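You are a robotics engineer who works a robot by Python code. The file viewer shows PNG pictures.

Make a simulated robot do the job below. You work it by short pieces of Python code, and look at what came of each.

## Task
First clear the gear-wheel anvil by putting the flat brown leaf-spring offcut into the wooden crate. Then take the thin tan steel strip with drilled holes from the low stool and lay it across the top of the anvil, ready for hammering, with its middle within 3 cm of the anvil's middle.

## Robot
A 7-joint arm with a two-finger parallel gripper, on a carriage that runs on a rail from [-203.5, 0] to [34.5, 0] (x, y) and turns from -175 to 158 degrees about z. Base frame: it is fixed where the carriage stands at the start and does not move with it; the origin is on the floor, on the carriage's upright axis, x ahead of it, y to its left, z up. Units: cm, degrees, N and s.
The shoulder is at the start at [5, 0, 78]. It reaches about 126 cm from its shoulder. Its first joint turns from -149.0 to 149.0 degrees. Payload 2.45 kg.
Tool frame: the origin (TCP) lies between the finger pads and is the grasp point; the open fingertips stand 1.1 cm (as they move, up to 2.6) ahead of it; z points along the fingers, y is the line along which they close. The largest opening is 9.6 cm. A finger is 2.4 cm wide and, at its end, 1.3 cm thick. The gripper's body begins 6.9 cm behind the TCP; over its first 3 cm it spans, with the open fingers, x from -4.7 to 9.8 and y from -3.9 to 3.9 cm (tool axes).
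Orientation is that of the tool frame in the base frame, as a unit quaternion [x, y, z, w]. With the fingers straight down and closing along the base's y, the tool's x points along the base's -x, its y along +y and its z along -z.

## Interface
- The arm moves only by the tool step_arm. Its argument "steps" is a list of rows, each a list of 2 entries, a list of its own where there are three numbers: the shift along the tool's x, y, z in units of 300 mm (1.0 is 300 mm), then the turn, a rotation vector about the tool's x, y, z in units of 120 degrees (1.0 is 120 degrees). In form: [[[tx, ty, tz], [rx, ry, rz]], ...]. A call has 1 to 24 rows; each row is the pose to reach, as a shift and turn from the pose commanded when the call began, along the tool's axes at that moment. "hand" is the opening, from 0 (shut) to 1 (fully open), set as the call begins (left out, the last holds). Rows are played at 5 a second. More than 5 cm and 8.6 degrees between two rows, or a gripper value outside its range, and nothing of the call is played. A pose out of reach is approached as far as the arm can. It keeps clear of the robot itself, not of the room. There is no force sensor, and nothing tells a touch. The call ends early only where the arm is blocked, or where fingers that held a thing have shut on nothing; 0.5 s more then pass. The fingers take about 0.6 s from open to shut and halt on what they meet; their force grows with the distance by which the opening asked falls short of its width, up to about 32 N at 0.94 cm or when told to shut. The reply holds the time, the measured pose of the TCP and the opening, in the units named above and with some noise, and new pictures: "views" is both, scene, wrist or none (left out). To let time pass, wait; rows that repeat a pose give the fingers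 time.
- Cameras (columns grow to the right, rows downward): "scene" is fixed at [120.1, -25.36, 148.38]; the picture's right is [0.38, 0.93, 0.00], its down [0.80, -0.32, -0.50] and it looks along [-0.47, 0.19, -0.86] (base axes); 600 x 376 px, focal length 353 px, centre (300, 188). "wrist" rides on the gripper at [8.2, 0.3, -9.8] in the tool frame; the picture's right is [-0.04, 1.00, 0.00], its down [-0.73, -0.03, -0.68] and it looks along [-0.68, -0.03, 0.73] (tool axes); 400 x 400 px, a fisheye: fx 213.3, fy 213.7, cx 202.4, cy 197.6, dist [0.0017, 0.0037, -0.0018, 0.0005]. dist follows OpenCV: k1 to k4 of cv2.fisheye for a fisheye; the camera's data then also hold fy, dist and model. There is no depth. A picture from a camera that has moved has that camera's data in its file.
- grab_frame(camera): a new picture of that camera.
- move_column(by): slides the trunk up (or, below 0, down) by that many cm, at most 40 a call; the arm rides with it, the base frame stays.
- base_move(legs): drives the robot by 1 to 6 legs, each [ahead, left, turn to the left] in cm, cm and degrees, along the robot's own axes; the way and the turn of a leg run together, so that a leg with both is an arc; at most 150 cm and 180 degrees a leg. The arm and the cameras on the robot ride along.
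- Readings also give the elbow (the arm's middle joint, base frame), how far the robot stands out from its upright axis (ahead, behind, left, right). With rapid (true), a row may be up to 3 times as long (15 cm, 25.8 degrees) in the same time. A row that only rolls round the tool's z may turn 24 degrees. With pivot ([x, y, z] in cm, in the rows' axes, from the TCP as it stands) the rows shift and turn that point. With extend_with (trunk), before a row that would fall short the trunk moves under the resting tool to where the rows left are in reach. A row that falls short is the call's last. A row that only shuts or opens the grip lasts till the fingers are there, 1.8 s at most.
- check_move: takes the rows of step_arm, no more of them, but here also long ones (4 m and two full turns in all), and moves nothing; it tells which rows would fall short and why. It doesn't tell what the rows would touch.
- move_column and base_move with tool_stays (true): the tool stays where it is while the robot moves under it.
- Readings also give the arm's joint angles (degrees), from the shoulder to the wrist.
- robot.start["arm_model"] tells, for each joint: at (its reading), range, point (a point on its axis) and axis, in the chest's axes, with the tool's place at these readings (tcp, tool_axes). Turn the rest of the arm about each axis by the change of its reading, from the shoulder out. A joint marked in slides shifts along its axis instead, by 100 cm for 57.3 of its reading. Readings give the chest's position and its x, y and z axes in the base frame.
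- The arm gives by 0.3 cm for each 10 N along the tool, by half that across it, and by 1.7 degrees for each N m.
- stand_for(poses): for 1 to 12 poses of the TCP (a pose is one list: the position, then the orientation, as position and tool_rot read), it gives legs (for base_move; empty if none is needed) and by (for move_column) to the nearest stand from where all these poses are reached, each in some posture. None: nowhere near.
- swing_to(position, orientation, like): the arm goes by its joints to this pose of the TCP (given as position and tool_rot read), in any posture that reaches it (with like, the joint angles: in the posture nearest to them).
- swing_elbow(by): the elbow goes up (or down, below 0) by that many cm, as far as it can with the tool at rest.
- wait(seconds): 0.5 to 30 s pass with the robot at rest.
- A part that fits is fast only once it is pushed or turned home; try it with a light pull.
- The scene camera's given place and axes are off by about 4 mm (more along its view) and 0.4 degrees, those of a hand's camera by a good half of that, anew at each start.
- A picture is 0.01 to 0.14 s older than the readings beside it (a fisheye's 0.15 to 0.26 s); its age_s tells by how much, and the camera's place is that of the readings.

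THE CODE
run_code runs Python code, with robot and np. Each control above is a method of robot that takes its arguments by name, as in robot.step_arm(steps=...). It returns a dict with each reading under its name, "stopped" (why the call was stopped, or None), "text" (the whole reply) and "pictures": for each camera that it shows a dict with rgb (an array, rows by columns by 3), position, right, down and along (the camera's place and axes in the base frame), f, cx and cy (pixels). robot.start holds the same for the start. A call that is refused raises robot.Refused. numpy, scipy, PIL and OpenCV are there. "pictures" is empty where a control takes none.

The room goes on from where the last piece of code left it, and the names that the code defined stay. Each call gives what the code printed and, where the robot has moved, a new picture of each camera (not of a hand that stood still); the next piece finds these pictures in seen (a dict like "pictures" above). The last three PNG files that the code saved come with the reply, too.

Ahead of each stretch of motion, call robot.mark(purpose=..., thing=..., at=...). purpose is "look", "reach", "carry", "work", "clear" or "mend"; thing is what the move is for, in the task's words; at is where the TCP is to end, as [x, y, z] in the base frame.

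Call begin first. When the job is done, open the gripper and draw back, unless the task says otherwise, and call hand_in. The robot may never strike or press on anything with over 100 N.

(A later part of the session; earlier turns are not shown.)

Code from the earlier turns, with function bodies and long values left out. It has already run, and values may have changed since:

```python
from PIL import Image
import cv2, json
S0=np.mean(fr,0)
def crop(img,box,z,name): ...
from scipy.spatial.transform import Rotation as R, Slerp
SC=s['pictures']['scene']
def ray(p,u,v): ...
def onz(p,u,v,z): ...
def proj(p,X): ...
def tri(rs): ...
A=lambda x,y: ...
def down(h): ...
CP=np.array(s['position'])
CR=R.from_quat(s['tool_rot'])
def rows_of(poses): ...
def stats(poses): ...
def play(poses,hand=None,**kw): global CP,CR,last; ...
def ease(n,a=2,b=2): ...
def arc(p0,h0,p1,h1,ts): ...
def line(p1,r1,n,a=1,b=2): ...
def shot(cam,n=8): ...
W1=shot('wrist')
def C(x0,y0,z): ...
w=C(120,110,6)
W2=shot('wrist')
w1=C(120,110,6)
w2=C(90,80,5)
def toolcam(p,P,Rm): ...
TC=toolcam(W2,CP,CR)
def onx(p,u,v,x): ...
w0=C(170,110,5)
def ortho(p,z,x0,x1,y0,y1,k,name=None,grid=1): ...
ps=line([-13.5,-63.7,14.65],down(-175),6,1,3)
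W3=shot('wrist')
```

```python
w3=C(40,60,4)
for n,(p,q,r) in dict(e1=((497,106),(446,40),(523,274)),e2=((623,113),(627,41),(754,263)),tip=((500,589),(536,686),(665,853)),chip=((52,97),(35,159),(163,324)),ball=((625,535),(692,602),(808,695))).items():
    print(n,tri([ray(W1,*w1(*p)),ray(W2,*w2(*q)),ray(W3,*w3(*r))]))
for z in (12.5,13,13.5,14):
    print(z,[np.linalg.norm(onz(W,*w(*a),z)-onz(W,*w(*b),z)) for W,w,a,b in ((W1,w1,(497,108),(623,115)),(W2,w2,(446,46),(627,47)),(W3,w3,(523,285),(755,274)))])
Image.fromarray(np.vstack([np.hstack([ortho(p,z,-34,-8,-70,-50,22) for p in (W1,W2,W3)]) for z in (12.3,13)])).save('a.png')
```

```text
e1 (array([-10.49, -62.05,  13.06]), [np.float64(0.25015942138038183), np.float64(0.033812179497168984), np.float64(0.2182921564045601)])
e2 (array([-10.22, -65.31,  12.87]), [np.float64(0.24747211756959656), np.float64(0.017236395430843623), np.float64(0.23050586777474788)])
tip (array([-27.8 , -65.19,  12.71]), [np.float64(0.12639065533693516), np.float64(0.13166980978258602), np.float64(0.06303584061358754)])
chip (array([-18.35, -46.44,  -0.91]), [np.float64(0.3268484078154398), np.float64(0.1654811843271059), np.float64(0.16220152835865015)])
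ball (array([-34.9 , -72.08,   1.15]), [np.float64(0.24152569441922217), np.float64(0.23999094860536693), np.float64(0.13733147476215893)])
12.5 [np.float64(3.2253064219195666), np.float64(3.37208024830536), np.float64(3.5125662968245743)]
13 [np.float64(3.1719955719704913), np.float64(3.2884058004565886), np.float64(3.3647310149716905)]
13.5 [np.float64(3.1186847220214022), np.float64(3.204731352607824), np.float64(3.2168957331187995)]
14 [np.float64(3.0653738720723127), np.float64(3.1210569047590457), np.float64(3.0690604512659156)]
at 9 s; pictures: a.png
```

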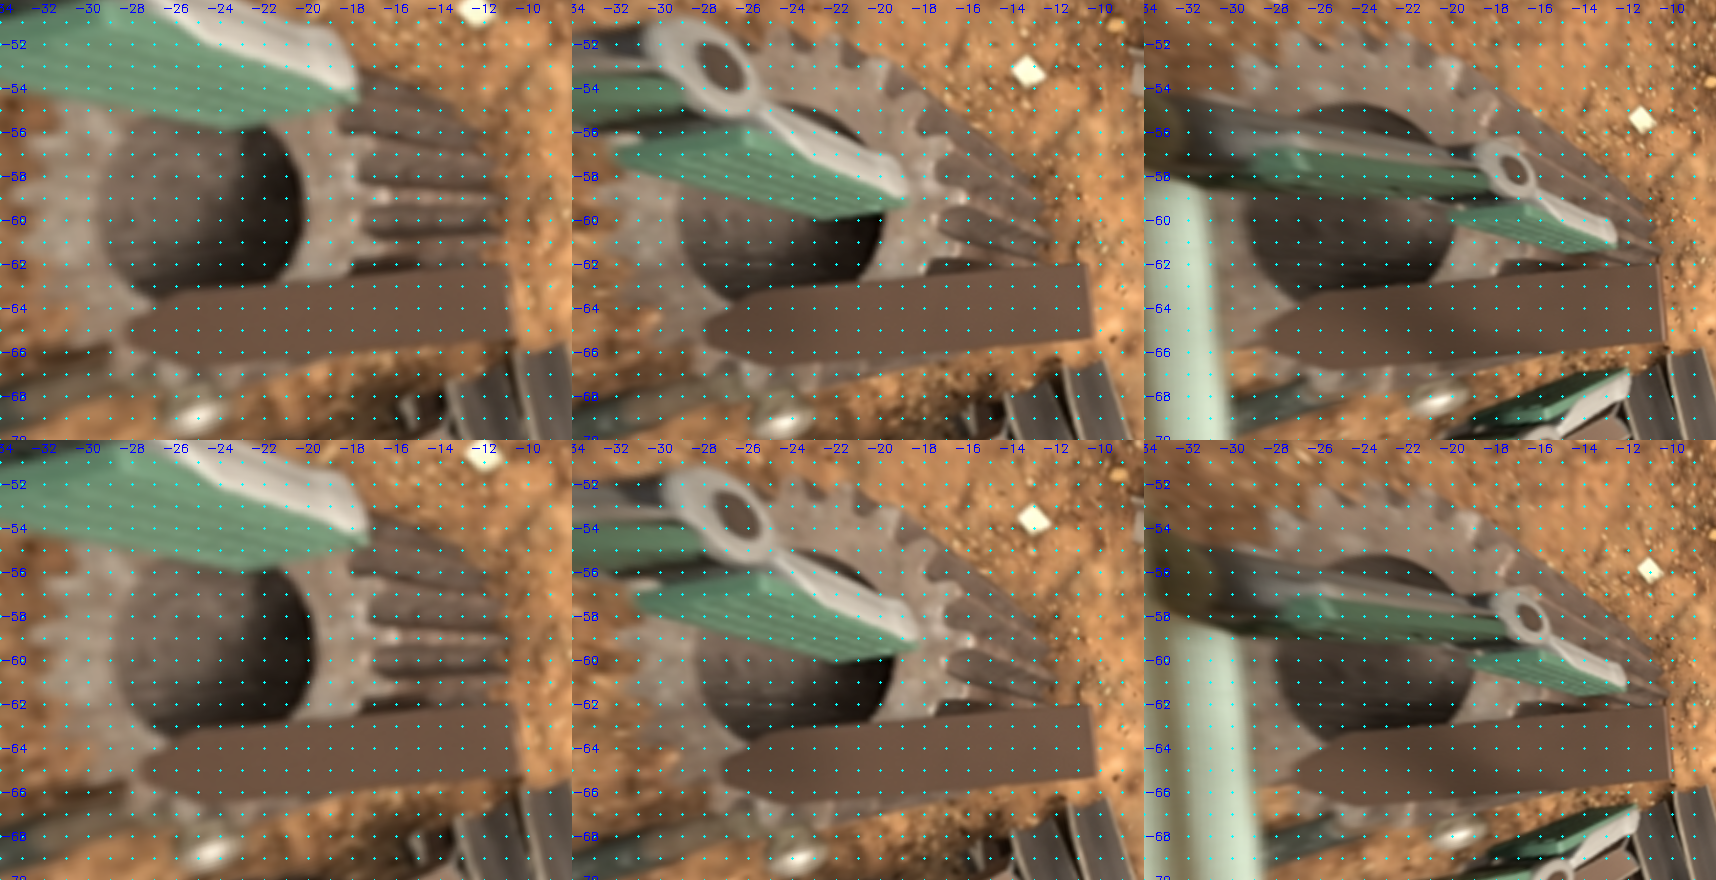

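```python
from scipy.optimize import least_squares
def handmask(uv):
    u,v=uv[:,0],uv[:,1]
    bad=(np.hypot(u-202,v-198)>220)|(u<3)|(u>396)|(v<3)|(v>396)|((v>272)&(u>70)&(u<335))|((v>147)&(((u>92)&(u<172))|((u>236)&(u<312))))
    return ~bad
def match(pa,pb,z,box,k=6,hw=10,sr=7,step=10,thr=.8,maskf=handmask,sel=None):
    x0,x1,y0,y1=box
    ia,ib=[cv2.cvtColor(ortho(p,z,*box,k,grid=0),cv2.COLOR_RGB2GRAY).astype(np.float32) for p in (pa,pb)]
    ia,ib=[cv2.GaussianBlur(i,(0,0),1)-cv2.GaussianBlur(i,(0,0),5) for i in (ia,ib)]
    out=[]
    for r in range(hw+sr,ia.shape[0]-hw-sr-1,step):
        for c in range(hw+sr,ia.shape[1]-hw-sr-1,step):
            X=np.array([x0+c/k,y1-r/k,z])
            if sel and not sel(X):continue
            cs=X+np.array([[i,j,0] for i in(-1,0,1) for j in(-1,0,1)])*hw/k
            if not(maskf(proj(pa,cs)).all() and maskf(proj(pb,cs)).all()):continue
            m=cv2.matchTemplate(ib[r-hw-sr:r+hw+sr+1,c-hw-sr:c+hw+sr+1],ia[r-hw:r+hw+1,c-hw:c+hw+1],cv2.TM_CCOEFF_NORMED)
            i,j=np.unravel_index(m.argmax(),m.shape)
            if m[i,j]<thr or i in(0,2*sr) or j in(0,2*sr):continue
            gx=(m[i,j+1]-m[i,j-1])/2;gy=(m[i+1,j]-m[i-1,j])/2;hxy=(m[i+1,j+1]+m[i-1,j-1]-m[i+1,j-1]-m[i-1,j+1])/4
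            H=np.array([[m[i,j+1]+m[i,j-1]-2*m[i,j],hxy],[hxy,m[i+1,j]+m[i-1,j]-2*m[i,j]]])
            e=np.linalg.eigvalsh(-H)
            if e[0]<.2*e[1]:continue
            d=-np.linalg.solve(H,[gx,gy])
            Xb=X+np.array([(j-sr+d[0])/k,-(i-sr+d[1])/k,0])
            out.append((proj(pa,X)[0],proj(pb,Xb)[0]))
    return out
def camM(p):return np.stack([p['right'],p['down'],p['along']],1)
def adj(p,he,d):
    M=camM(p);M2=R.from_rotvec(d[3:],degrees=True).as_matrix()@M@R.from_rotvec(he[3:],degrees=True).as_matrix()
    return dict(p,position=p['position']+M@he[:3]+d[:3],right=M2[:,0],down=M2[:,1],along=M2[:,2])
def bearing(p,uvs):return np.array([ray(p,*uv)[1] for uv in uvs])@camM(p)
def BA(Ws,ms,z0):
    B=[(a,b,pl,bearing(Ws[a],[q[0] for q in m]),np.array([q[1] for q in m])) for a,b,pl,m in ms if len(m)]
    n=len(Ws)
    def cams(x):return [adj(W,x[:6],x[6+6*i:12+6*i]) for i,W in enumerate(Ws)]
    def f(x):
        cs=cams(x);zs=np.r_[0,x[6+6*n:]];r=[]
        for a,b,pl,da,ub in B:
            d=da@camM(cs[a]).T;o=cs[a]['position'];X=o+d*((zs[pl]-o[2])/d[:,2])[:,None]
            e=(proj(cs[b],X)-ub).ravel()/.25;r.append(np.sign(e)*np.sqrt(np.log1p(e*e)))
        return np.r_[np.concatenate(r),x[:3]/.2,x[3:6]/.2,(x[6:6+6*n].reshape(n,6)/[.1,.1,.1,.15,.15,.15]).ravel()]
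    o=least_squares(f,np.r_[np.zeros(6+6*n),z0]);sd=np.sqrt(np.diag(np.linalg.inv(o.jac.T@o.jac)))
    print('n',[len(q[4]) for q in B],'med',np.median(abs(o.fun)));print(o.x[:6+6*n].reshape(-1,6),'\nsd he',sd[:6],'z',o.x[6+6*n:],sd[6+6*n:])
    return cams(o.x),o.x[:6]
Ws=[W1,W2,W3]
ms=[(a,b,0,match(Ws[a],Ws[b],0,(-60,12,-90,-25))) for a,b in((1,0),(2,0),(2,1))]
Wc,HE=BA(Ws,ms,[])
for n,(p,q,r) in dict(e1=((497,106),(446,40),(523,274)),e2=((623,113),(627,41),(754,263)),tip=((500,589),(536,686),(665,853)),chip=((52,97),(35,159),(163,324))).items():
    print(n,tri([ray(Wc[0],*w1(*p)),ray(Wc[1],*w2(*q)),ray(Wc[2],*w3(*r))]))
Image.fromarray(np.vstack([np.hstack([ortho(p,z,-34,-8,-70,-50,22) for p in Wc]) for z in (12.3,13)])).save('a.png')
```

```text
n [285, 213, 299] med 0.43513110925581283
[[ 0.    0.17 -0.15  0.06 -0.04 -0.06]
 [-0.03 -0.05 -0.07 -0.14 -0.28 -0.04]
 [ 0.1  -0.02  0.03  0.12  0.18  0.04]
 [-0.07  0.07  0.09  0.09  0.05  0.01]] 
sd he [0.2  0.18 0.18 0.13 0.15 0.17] z [] []
e1 (array([-10.32, -62.05,  13.71]), [np.float64(0.08613933905480473), np.float64(0.024375963174749125), np.float64(0.10668382606351672)])
e2 (array([-10.17, -65.28,  13.19]), [np.float64(0.08041481940400233), np.float64(0.005507962451013626), np.float64(0.07645971204447344)])
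tip (array([-27.06, -65.11,  13.48]), [np.float64(0.05082052506047675), np.float64(0.06128892392917537), np.float64(0.017309954937729567)])
chip (array([-18.02, -46.74,   0.01]), [np.float64(0.06030575626262338), np.float64(0.031356228922535395), np.float64(0.03020937598588477)])
at 9 s; pictures: a.png
```

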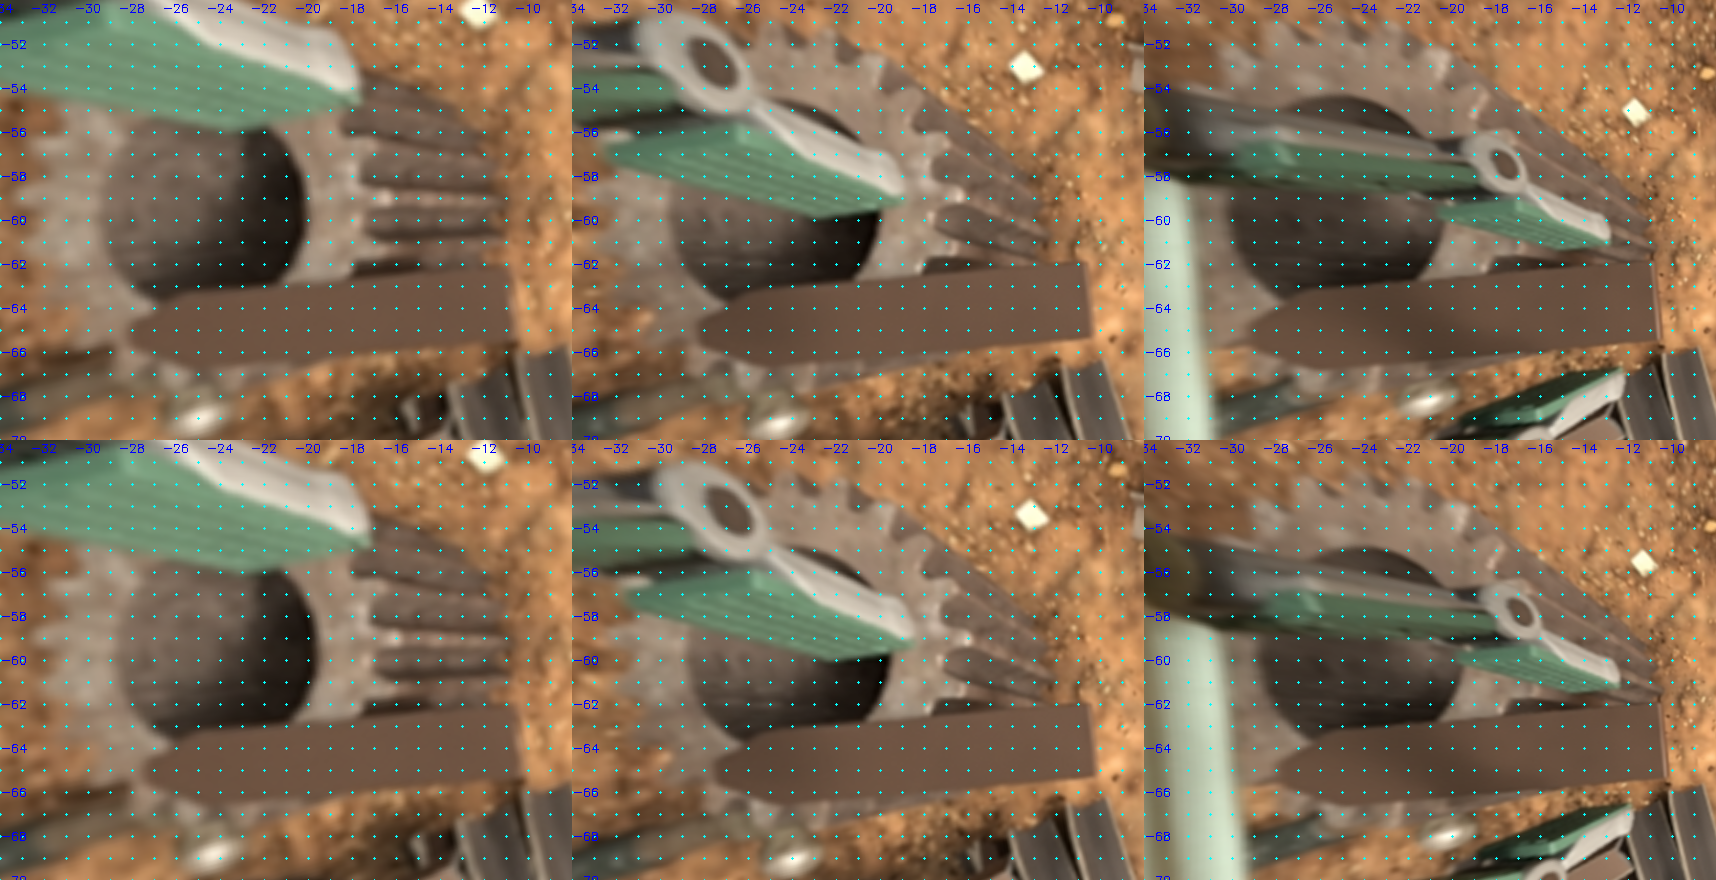

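```python
def bez(ctrl,h0,h1,ts,hp=1):
    from math import comb
    c=np.array(ctrl,float);n=len(c)-1;u=np.linspace(0,1,500)[:,None]
    P=sum(comb(n,i)*u**i*(1-u)**(n-i)*c[i] for i in range(n+1))
    L=np.r_[0,np.cumsum(np.linalg.norm(np.diff(P,axis=0),axis=1))];L/=L[-1]
    return [(np.array([np.interp(t,L,P[:,k]) for k in range(3)]),down(h0+(h1-h0)*t**hp)) for t in ts]
r=play([(CP,CR)],hand=0)
W3c=shot('wrist')
if 2.6<r['width']<3.6:
    robot.mark(purpose='carry',thing='flat brown leaf-spring offcut',at=[90,24,5])
    ps=bez([CP,CP+[0,0,14],[-6,-62,31],[18,-52,32]],-175,-150,ease(13,4,2),2);print(stats(ps))
    play(ps)
    W4=shot('wrist');S4=shot('scene')
    Image.fromarray(cv2.resize(np.hstack([W3c['rgb'],W4['rgb']]).astype(np.uint8),None,fx=2,fy=2,interpolation=cv2.INTER_CUBIC)).save('a.png')
    crop(S4['rgb'],(60,20,200,160),7,'b.png')
```

```text
time_s: 9.3
position: [-13.28, -63.83, 14.56]
tool_rot: [0.999, 0.045, 0.001, -0.001]
width: 3.37
joint angles: [106.0, 57.9, 9.3, 9.3, 0.0, -58.1, 68.8]
elbow: [-11.04, -55.87, 41.74]
joints allow a turn about the tool's z of: [100.0, -240.0]
trunk travel left (down, up): [-28.5, 42.5]
robot x, y, heading: [0.28, 0.14, 0.2]
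stands out: [55.5, 224.5, 24.5, 68.5]
chest position: [0.01, 0.09, 78.05]
chest axes: [[1.0, 0.0, 0.0], [0.0, 1.0, 0.0], [0.0, 0.0, 1.0]]
cmd [-13.5  -63.7   14.65] err [ 0.22 -0.13 -0.09] [ 0.12 -0.11  0.16]
(13, np.float64(4.327810251877468), np.float64(4.250000000000015))
time_s: 12.4
position: [18.19, -52.29, 31.96]
tool_rot: [0.966, 0.259, -0.003, 0.0]
width: 3.37
joint angles: [75.7, 65.6, 3.8, 3.8, -0.2, -65.6, 74.2]
elbow: [16.04, -43.29, 57.6]
joints allow a turn about the tool's z of: [90.0, -240.0]
trunk travel left (down, up): [-28.5, 42.5]
robot x, y, heading: [0.28, 0.14, 0.2]
stands out: [55.5, 224.5, 24.4, 56.7]
chest position: [0.01, 0.08, 78.05]
chest axes: [[1.0, 0.0, 0.0], [0.0, 1.0, 0.0001], [0.0, -0.0001, 1.0]]
cmd [ 18. -52.  32.] err [ 0.19 -0.29 -0.04] [-0.09  0.33  0.02]
at 12 s; pictures: scene, wrist, a.png, b.png
```

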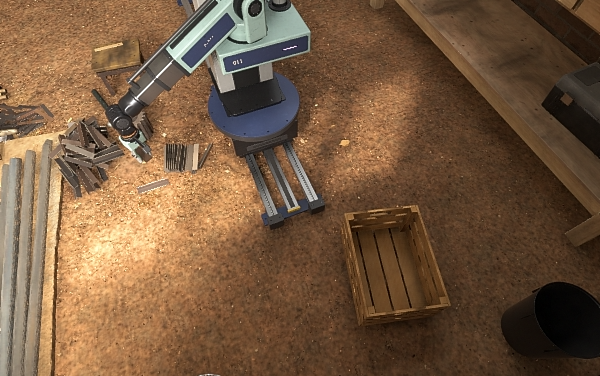

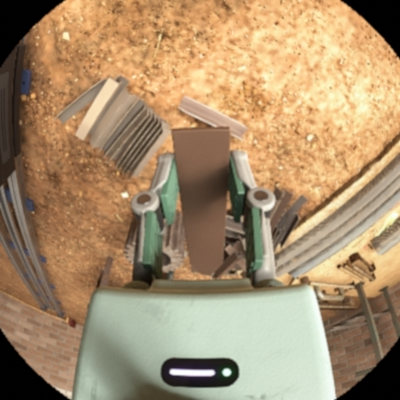

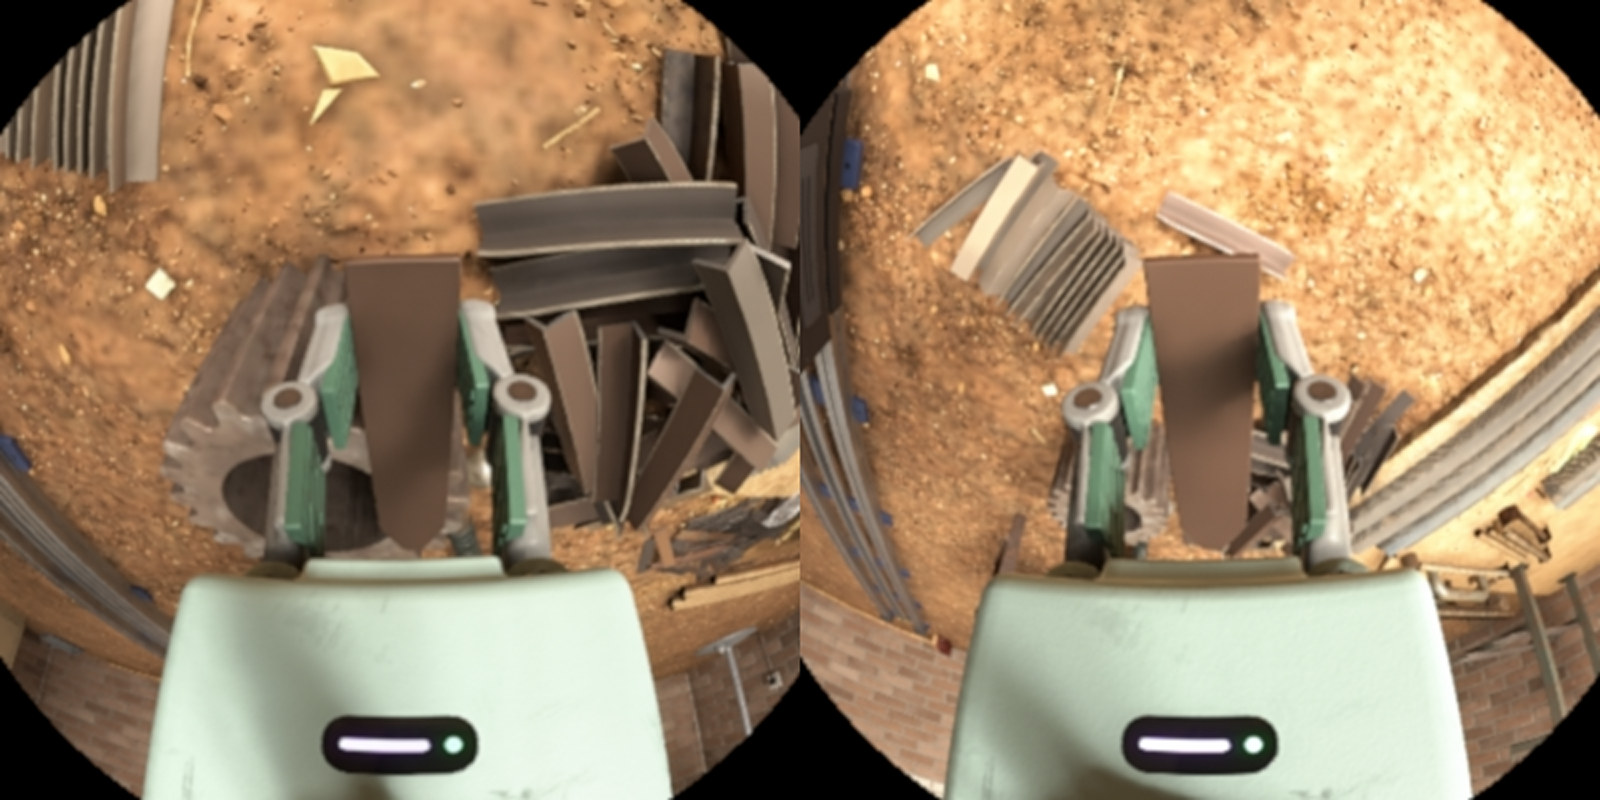

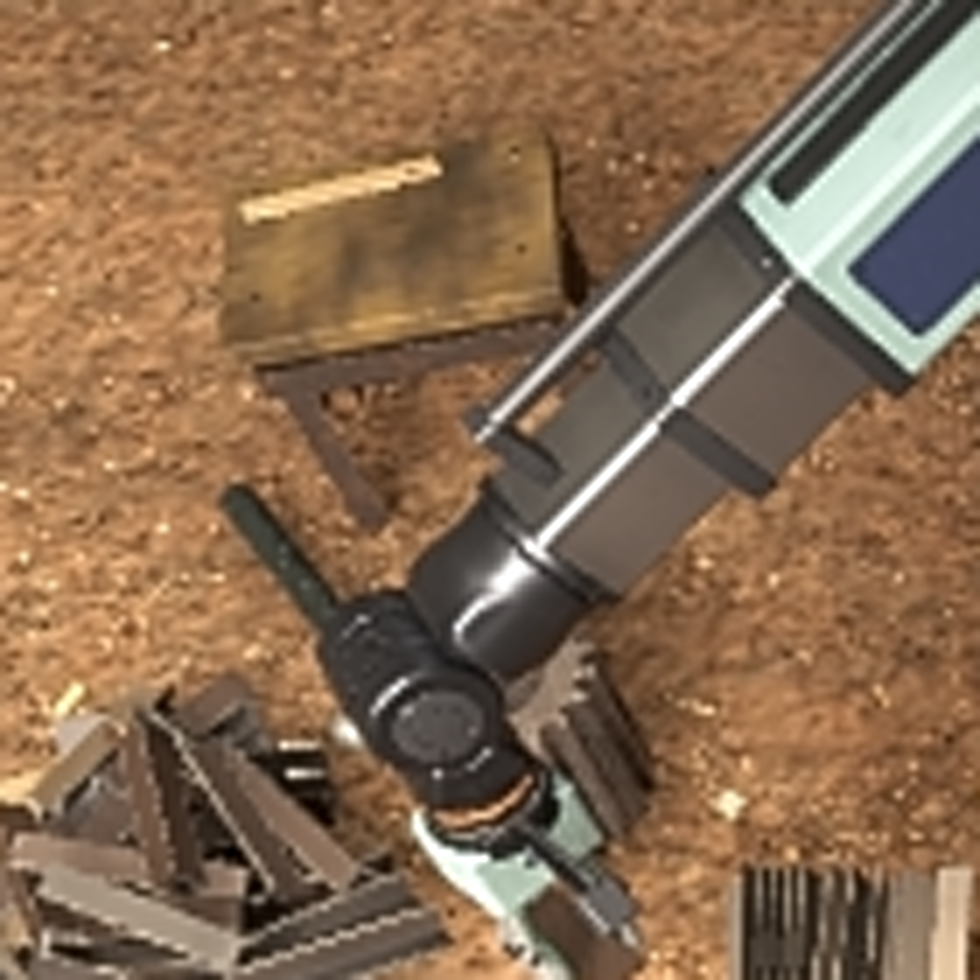

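```python
ps=bez([CP,[45,-32,34],[85,17,39],[90,24.3,30]],-150,-15,ease(24,1,2));print(stats(ps))
print(robot.check_move(steps=rows_of(ps))['text'])
print(robot.check_move(steps=rows_of([ps[10],ps[-1],(np.array([90,24.5,3.8]),down(-15))]))['text'])
robot.mark(purpose='carry',thing='flat brown leaf-spring offcut',at=[90,24.3,30])
play(ps)
W5=shot('wrist');S5=shot('scene')
crop(W5['rgb'],(0,0,400,400),2.5,'a.png')
crop(S5['rgb'],(60,20,200,160),7,'b.png')
```

```text
(24, np.float64(4.716067058874632), np.float64(6.000000000000014))
every row is in reach
every row is in reach
time_s: 17.7
position: [90.03, 24.18, 29.96]
tool_rot: [0.13, 0.991, 0.0, -0.002]
width: 3.37
joint angles: [-15.9, 73.4, 13.3, 13.3, 0.1, -73.6, 30.7]
elbow: [80.86, 21.45, 54.64]
joints allow a turn about the tool's z of: [140.0, -200.0]
trunk travel left (down, up): [-28.5, 42.5]
robot x, y, heading: [0.28, 0.14, 0.2]
stands out: [95.0, 224.5, 28.8, 21.9]
chest position: [0.02, 0.09, 78.05]
chest axes: [[1.0, 0.0, -0.0002], [0.0, 1.0, 0.0], [0.0002, 0.0, 1.0]]
cmd [90.  24.3 30. ] err [ 0.03 -0.12 -0.04] [0.03 0.23 0.05]
at 18 s; pictures: scene, wrist, a.png, b.png
```

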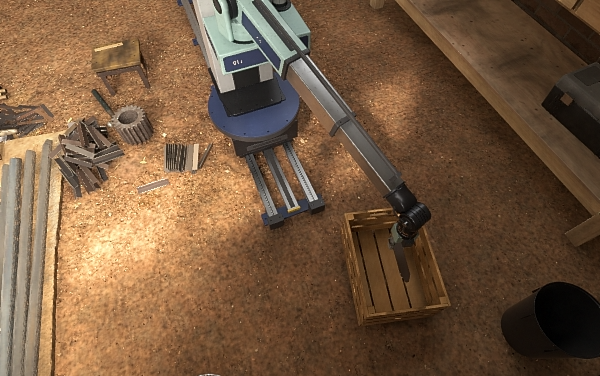

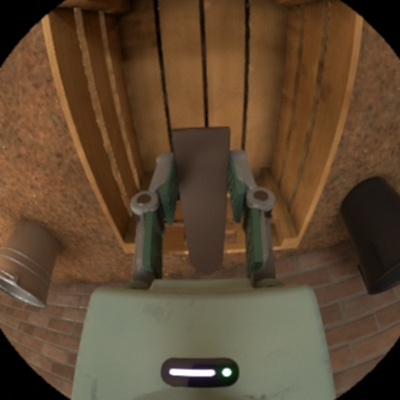

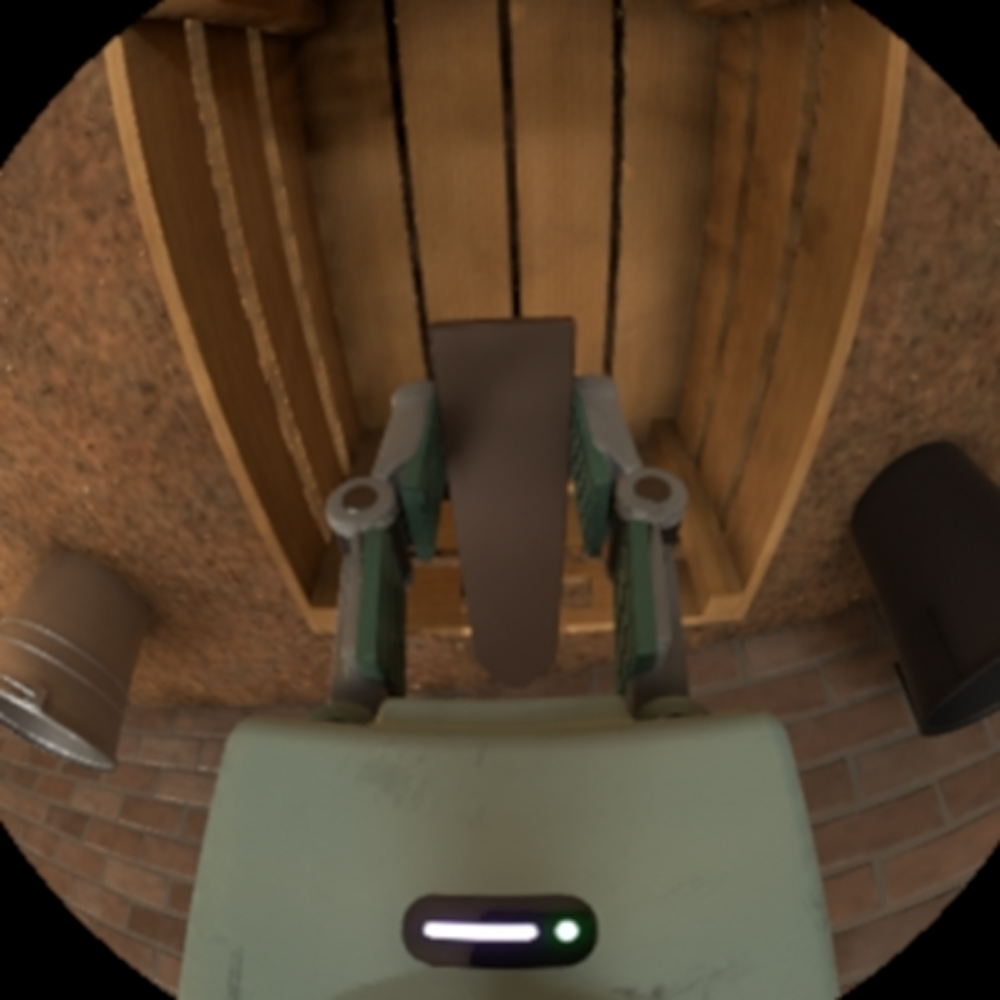

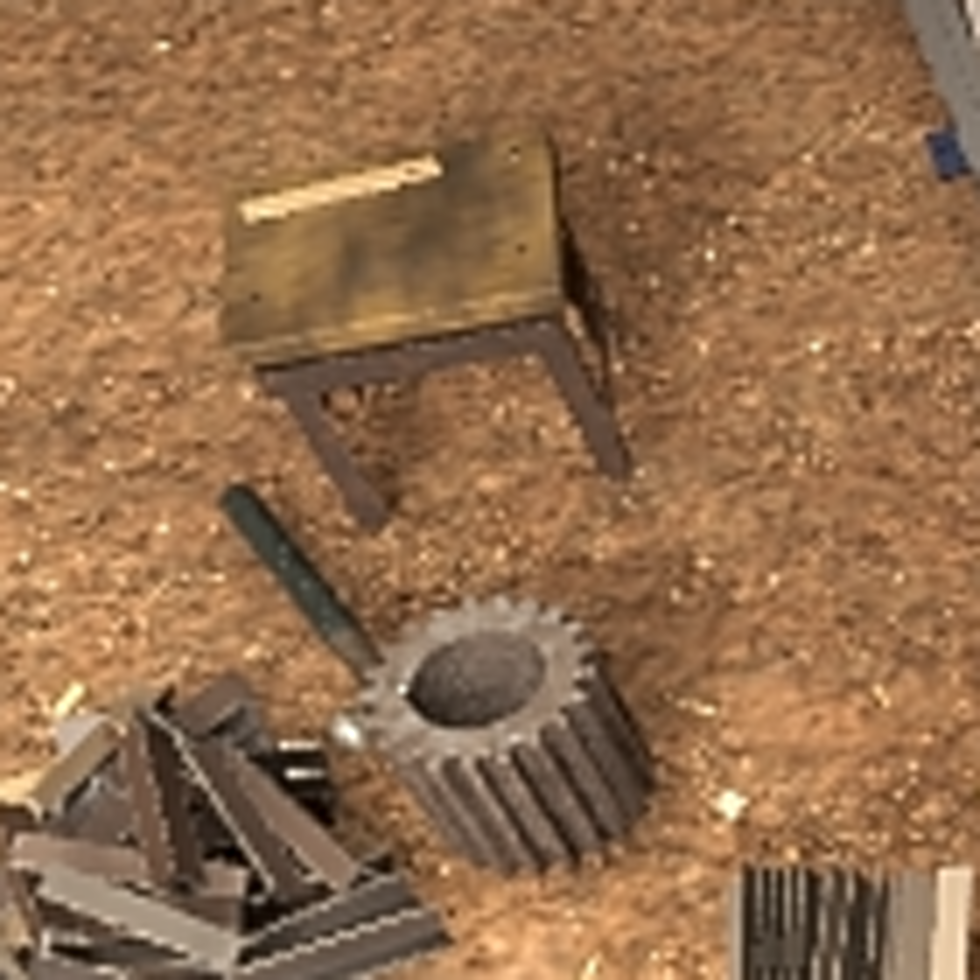

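```python
from scipy.ndimage import map_coordinates
ax=np.array([np.cos(np.radians(-15)),np.sin(np.radians(-15)),0]);ay=np.array([-ax[1],ax[0],0]);cc=np.array([91.75,24.1,0])
def gaps(p,z,ss):
    g=p['rgb'].astype(float).mean(2);res=[]
    for t0 in (-7,0,7):
        v=[]
        for s_ in ss:
            ts=np.linspace(t0-2,t0+2,161)
            uv=proj(p,cc+ax*s_+ts[:,None]*ay+[0,0,z]);pr=map_coordinates(g,[uv[:,1],uv[:,0]],order=1)
            wgt=np.clip((np.median(pr)*.6+pr.min()*.4)-pr,0,None);v.append((wgt*ts).sum()/wgt.sum())
        res.append(np.median(v))
    return np.r_[res,res[2]-res[0]]
W5a=adj(W5,HE,np.zeros(6))
for z in (0,1,2,3):
    print(z,gaps(dict(SC,rgb=S0),z,np.arange(-10,6,.5)),gaps(W5,z,np.arange(-10,6,.5)),gaps(W5a,z,np.arange(-10,6,.5)))
```

```text
0 [-7.19  0.28  7.77 14.95] [-7.47  0.06  7.62 15.09] [-7.55  0.02  7.62 15.17]
1 [-7.41  0.01  7.44 14.85] [-7.28  0.06  7.43 14.7 ] [-7.36  0.02  7.43 14.79]
2 [-7.64 -0.27  7.12 14.75] [-7.1   0.06  7.23 14.33] [-7.18  0.02  7.24 14.41]
3 [-7.86 -0.55  6.79 14.65] [-6.91  0.05  7.05 13.96] [-6.99  0.02  7.05 14.04]
at 18 s; pictures: none, as the robot has not moved
```

```python
ps=line([89.7,24.6,4.05],down(-15)*R.from_euler('y',4,degrees=True),11,2,5);print(stats(ps))
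t=robot.check_move(steps=rows_of(ps))['text'];print(t)
if 'every row' in t:
    robot.mark(purpose='carry',thing='flat brown leaf-spring offcut',at=[89.7,24.6,4.05])
    play(ps)
    W6=shot('wrist');W6a=adj(W6,HE,np.zeros(6))
    for z in (0.5,1,1.5):print(z,gaps(W6,z,np.arange(-11,-6,.5)),gaps(W6a,z,np.arange(-11,-6,.5)))
    crop(W6['rgb']*1.3,(0,0,400,400),2.5,'a.png')
```

```text
(11, np.float64(3.4604623968481447), np.float64(0.5333333333333335))
every row is in reach
time_s: 19.1
position: [89.69, 24.29, 16.68]
tool_rot: [0.129, 0.992, 0.003, -0.017]
width: 0.0
joint angles: [-15.7, 65.9, 14.7, 14.7, 1.2, -67.5, 30.0]
elbow: [81.52, 21.68, 42.23]
joints allow a turn about the tool's z of: [140.0, -200.0]
trunk travel left (down, up): [-28.5, 42.5]
robot x, y, heading: [0.28, 0.14, 0.2]
stands out: [95.1, 224.5, 28.7, 21.9]
chest position: [0.01, 0.09, 78.06]
chest axes: [[1.0, 0.0, 0.0], [0.0, 1.0, 0.0], [0.0, 0.0, 1.0]]
stopped in row 5: the held thing left the tool; the commanded pose is now the measured one
STOPPED stopped in row 5: the held thing left the tool; the commanded pose is now the measured one
cmd [89.69 24.29 16.68] err [0. 0. 0.] [0. 0. 0.]
0.5 [-7.39  1.35  7.37 14.75] [-7.49  1.34  7.4  14.89]
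1 [-7.24  1.32  7.22 14.46] [-7.34  1.29  7.26 14.6 ]
1.5 [-7.1   1.3   7.08 14.17] [-7.19  1.28  7.11 14.31]
at 19 s; pictures: scene, wrist, a.png
```

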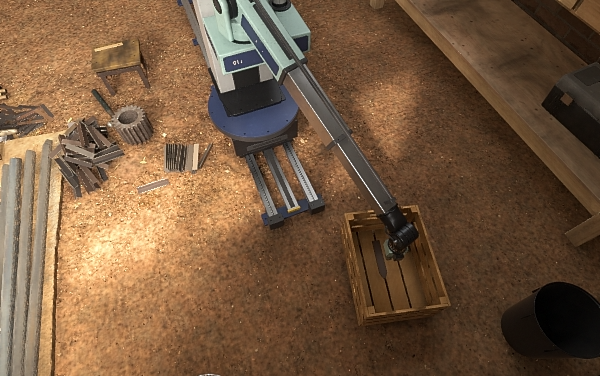

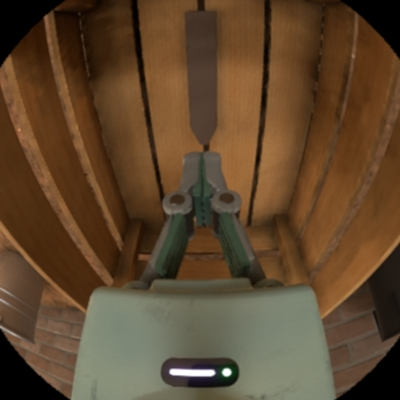

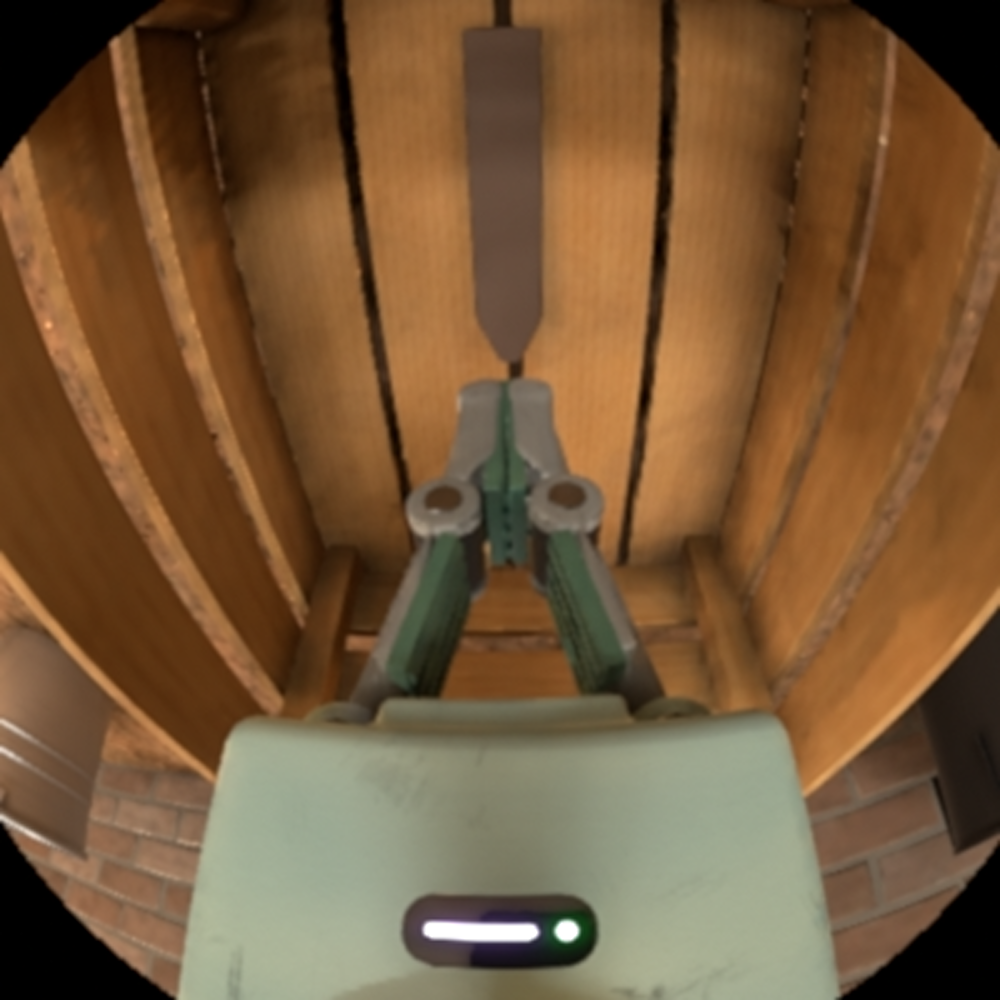

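```python
w=C(0,0,2.5)
print('offcut ends',[((onz(W6a,*w(*q),1.3)-cc)@np.stack([ax,ay],1)) for q in((502,28),(510,362))])
ps=bez([CP,CP+[0,0,26],[91,25,43],[80,12,40],[32,-40,39]],-15,-55,ease(24,2,0),1.5)
tilt=(down(-15).inv()*CR).as_rotvec()
ps=[(p,r*R.from_rotvec(tilt*max(0,1-(i+1)/5))) for i,(p,r) in enumerate(ps)]
print(stats(ps));print(np.array([np.r_[(p-cc)@ax,(p-cc)@ay,p[2]] for p,r in ps[:11]]))
print(robot.check_move(steps=rows_of(ps))['text'])
p2=bez([ps[-1][0],[15,-58,38.5],[-20,-57,38],[-54,-59,36]],-55,-88,ease(22,0,3))
print(max(np.linalg.norm(a[0]-b[0]) for a,b in zip(p2,p2[1:])),min(np.linalg.norm(p+[0,0,21.66]-np.array([5,0,78])) for p,r in ps+p2))
```

```text
offcut ends [array([-13.89,  -0.07]), array([ 2.97, -0.29])]
(24, np.float64(4.612751964370793), np.float64(2.580131365982025))
[[ -2.04  -0.35  18.22]
 [ -2.03  -0.34  21.29]
 [ -2.01  -0.36  25.91]
 [ -2.05  -0.54  30.51]
 [ -2.33  -1.3   35.04]
 [ -3.43  -3.78  38.66]
 [ -5.29  -7.69  40.15]
 [ -7.31 -11.81  40.62]
 [ -9.36 -15.94  40.73]
 [-11.43 -20.06  40.69]
 [-13.52 -24.17  40.58]]
every row is in reach
4.394577690680348 50.04790404975797
at 19 s; pictures: scene, wrist
```

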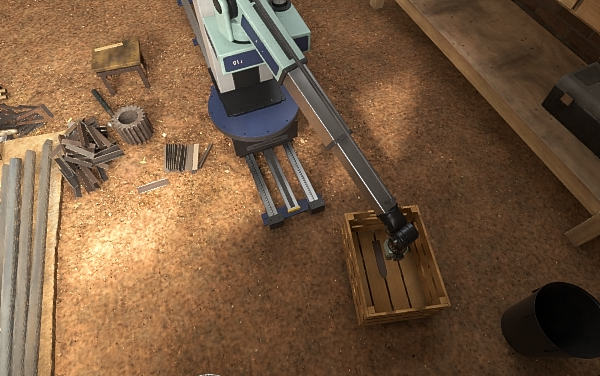

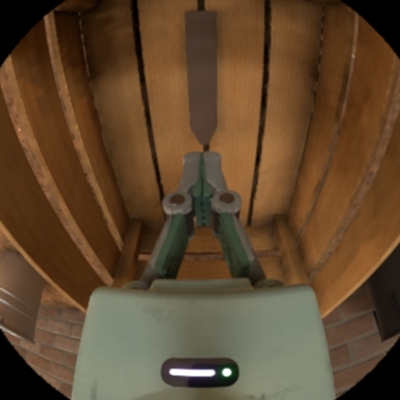

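```python
ps=bez([CP,CP+[0,0,20],[90,24,37],[78,10,35],[32,-40,35]],-15,-55,ease(23,2,0),1.5)
ps=[(p,r*R.from_rotvec(tilt*max(0,1-(i+1)/5))) for i,(p,r) in enumerate(ps)]
p2=bez([ps[-1][0],[15,-58,35],[-20,-57,36],[-59,-59.5,34]],-55,-88,ease(23,0,3))
print(stats(ps))
robot.mark(purpose='reach',thing='thin tan steel strip with drilled holes',at=[-59,-59.5,34])
r=play(ps,hand=0.5)
if not r['stopped']:
    play(p2)
V1=shot('wrist');S6=shot('scene')
crop(V1['rgb'],(0,0,400,400),2.5,'a.png')
crop(S6['rgb'],(330,190,470,340),5,'b.png')
```

```text
(23, np.float64(4.576081452890296), np.float64(2.6960421103885763))
time_s: 24.4
position: [32.18, -40.15, 34.95]
tool_rot: [0.46, 0.888, 0.0, -0.001]
width: 4.83
joint angles: [55.8, 66.1, 2.0, 2.0, 0.0, -66.2, -1.0]
elbow: [26.7, -32.42, 60.64]
joints allow a turn about the tool's z of: [170.0, -170.0]
trunk travel left (down, up): [-28.5, 42.5]
robot x, y, heading: [0.28, 0.14, 0.2]
stands out: [55.5, 224.5, 24.5, 45.2]
chest position: [0.01, 0.09, 78.05]
chest axes: [[1.0, 0.0, 0.0], [0.0, 1.0, 0.0], [0.0, 0.0, 1.0]]
cmd [ 32. -40.  35.] err [ 0.18 -0.15 -0.05] [0.05 0.1  0.23]
time_s: 27.9
position: [-28.67, -57.9, 34.9]
tool_rot: [0.625, 0.781, 0.002, 0.004]
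width: 4.83
joint angles: [120.3, 72.2, 7.0, 7.0, 0.5, -72.4, -43.0]
elbow: [-24.06, -49.56, 59.55]
out of reach, approached as far as the arm can: row 15 (row 15: the arm would meet the robot's body; short by 1.4 cm and 0.0 degrees)
joints allow a turn about the tool's z of: [210.0, -130.0]
trunk travel left (down, up): [-28.5, 42.5]
robot x, y, heading: [0.28, 0.14, 0.2]
stands out: [55.5, 224.5, 24.5, 63.0]
chest position: [0.01, 0.09, 78.05]
chest axes: [[1.0, 0.0001, 0.0], [-0.0001, 1.0, 0.0], [0.0, 0.0, 1.0]]
cmd [-59.  -59.5  34. ] err [30.33  1.6   0.9 ] [-0.15 -0.49 10.66]
at 28 s; pictures: scene, wrist, a.png, b.png
```

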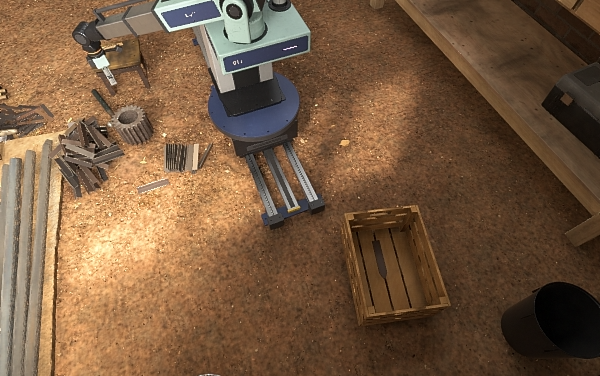

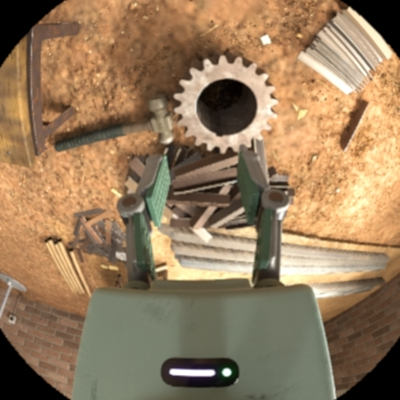

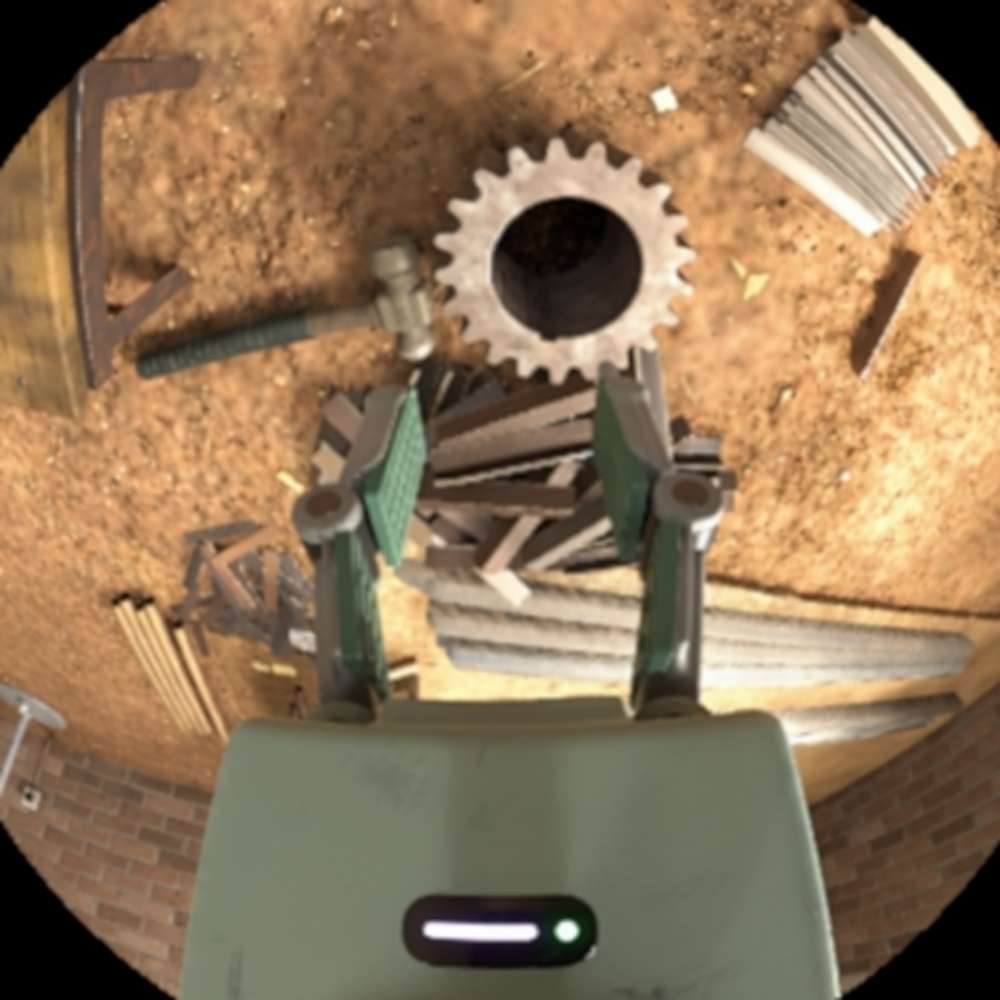

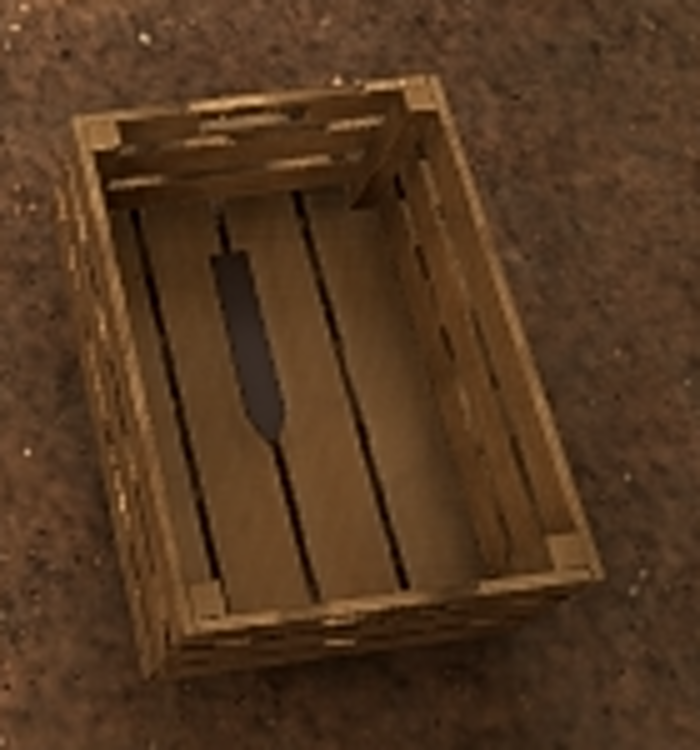

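```python
CP=np.array(last['position']);CR=R.from_quat(last['tool_rot'])
_play=play
def play(poses,hand=None,**kw):
    global CP,CR
    t=robot.check_move(steps=rows_of(poses))['text'];assert 'every row' in t,t
    return _play(poses,hand,**kw)
Ws=[W1,W2,W3,V1]
ms=ms+[(3,b,0,match(Ws[3],Ws[b],0,(-60,12,-90,-25))) for b in(0,1,2)]
Wc,HE=BA(Ws,ms,[])
w=C(0,0,2.5)
print('nail',tri([ray(SC,*A(257,298)),ray(Wc[3],*w(22,381))]))
print('corner',tri([ray(SC,*A(250,368)),ray(Wc[3],*w(88,402))]))
Image.fromarray(np.vstack([np.hstack([ortho(p,z,-35,-13,-70,-50,20) for p in Wc]) for z in (12.6,13,13.4)])).save('a.png')
for dx in (-15,-18,-21,-24,-27,-30):
    print(dx,robot.check_move(steps=rows_of([(np.array([dx,-61,28.]),down(-90)),(np.array([dx,-61,21.]),down(-90))]))['text'])
q=down(-90).as_quat().tolist()
print(robot.stand_for(poses=[[-73,-61,22]+q,[-73,-61,32]+q,[-24,-59.6,15]+q])['text'])
```

```text
n [285, 213, 299, 133, 86, 67] med 0.5311020079176243
[[ 0.11  0.19 -0.23  0.14  0.06  0.02]
 [-0.07 -0.   -0.02 -0.23 -0.36 -0.02]
 [ 0.09 -0.04  0.06  0.07  0.11  0.01]
 [-0.03  0.02  0.11  0.07  0.02 -0.02]
 [ 0.01  0.02 -0.08 -0.13  0.08  0.04]] 
sd he [0.1  0.08 0.15 0.08 0.14 0.15] z [] []
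nail (array([-63.62, -68.97,  18.36]), [np.float64(0.281333525953826), np.float64(0.2813335259538405)])
corner (array([-56.89, -70.55,  17.9 ]), [np.float64(0.024416105557219913), np.float64(0.024416105557213637)])
-15 every row is in reach
-18 every row is in reach
-21 every row is in reach
-24 every row is in reach
-27 every row is in reach
-30 every row is in reach
legs: [[-22.52, 0.0, 0.0], [0.0, 0.0, -15.0]]
by: -20.0
at 28 s; pictures: scene, wrist, a.png
```

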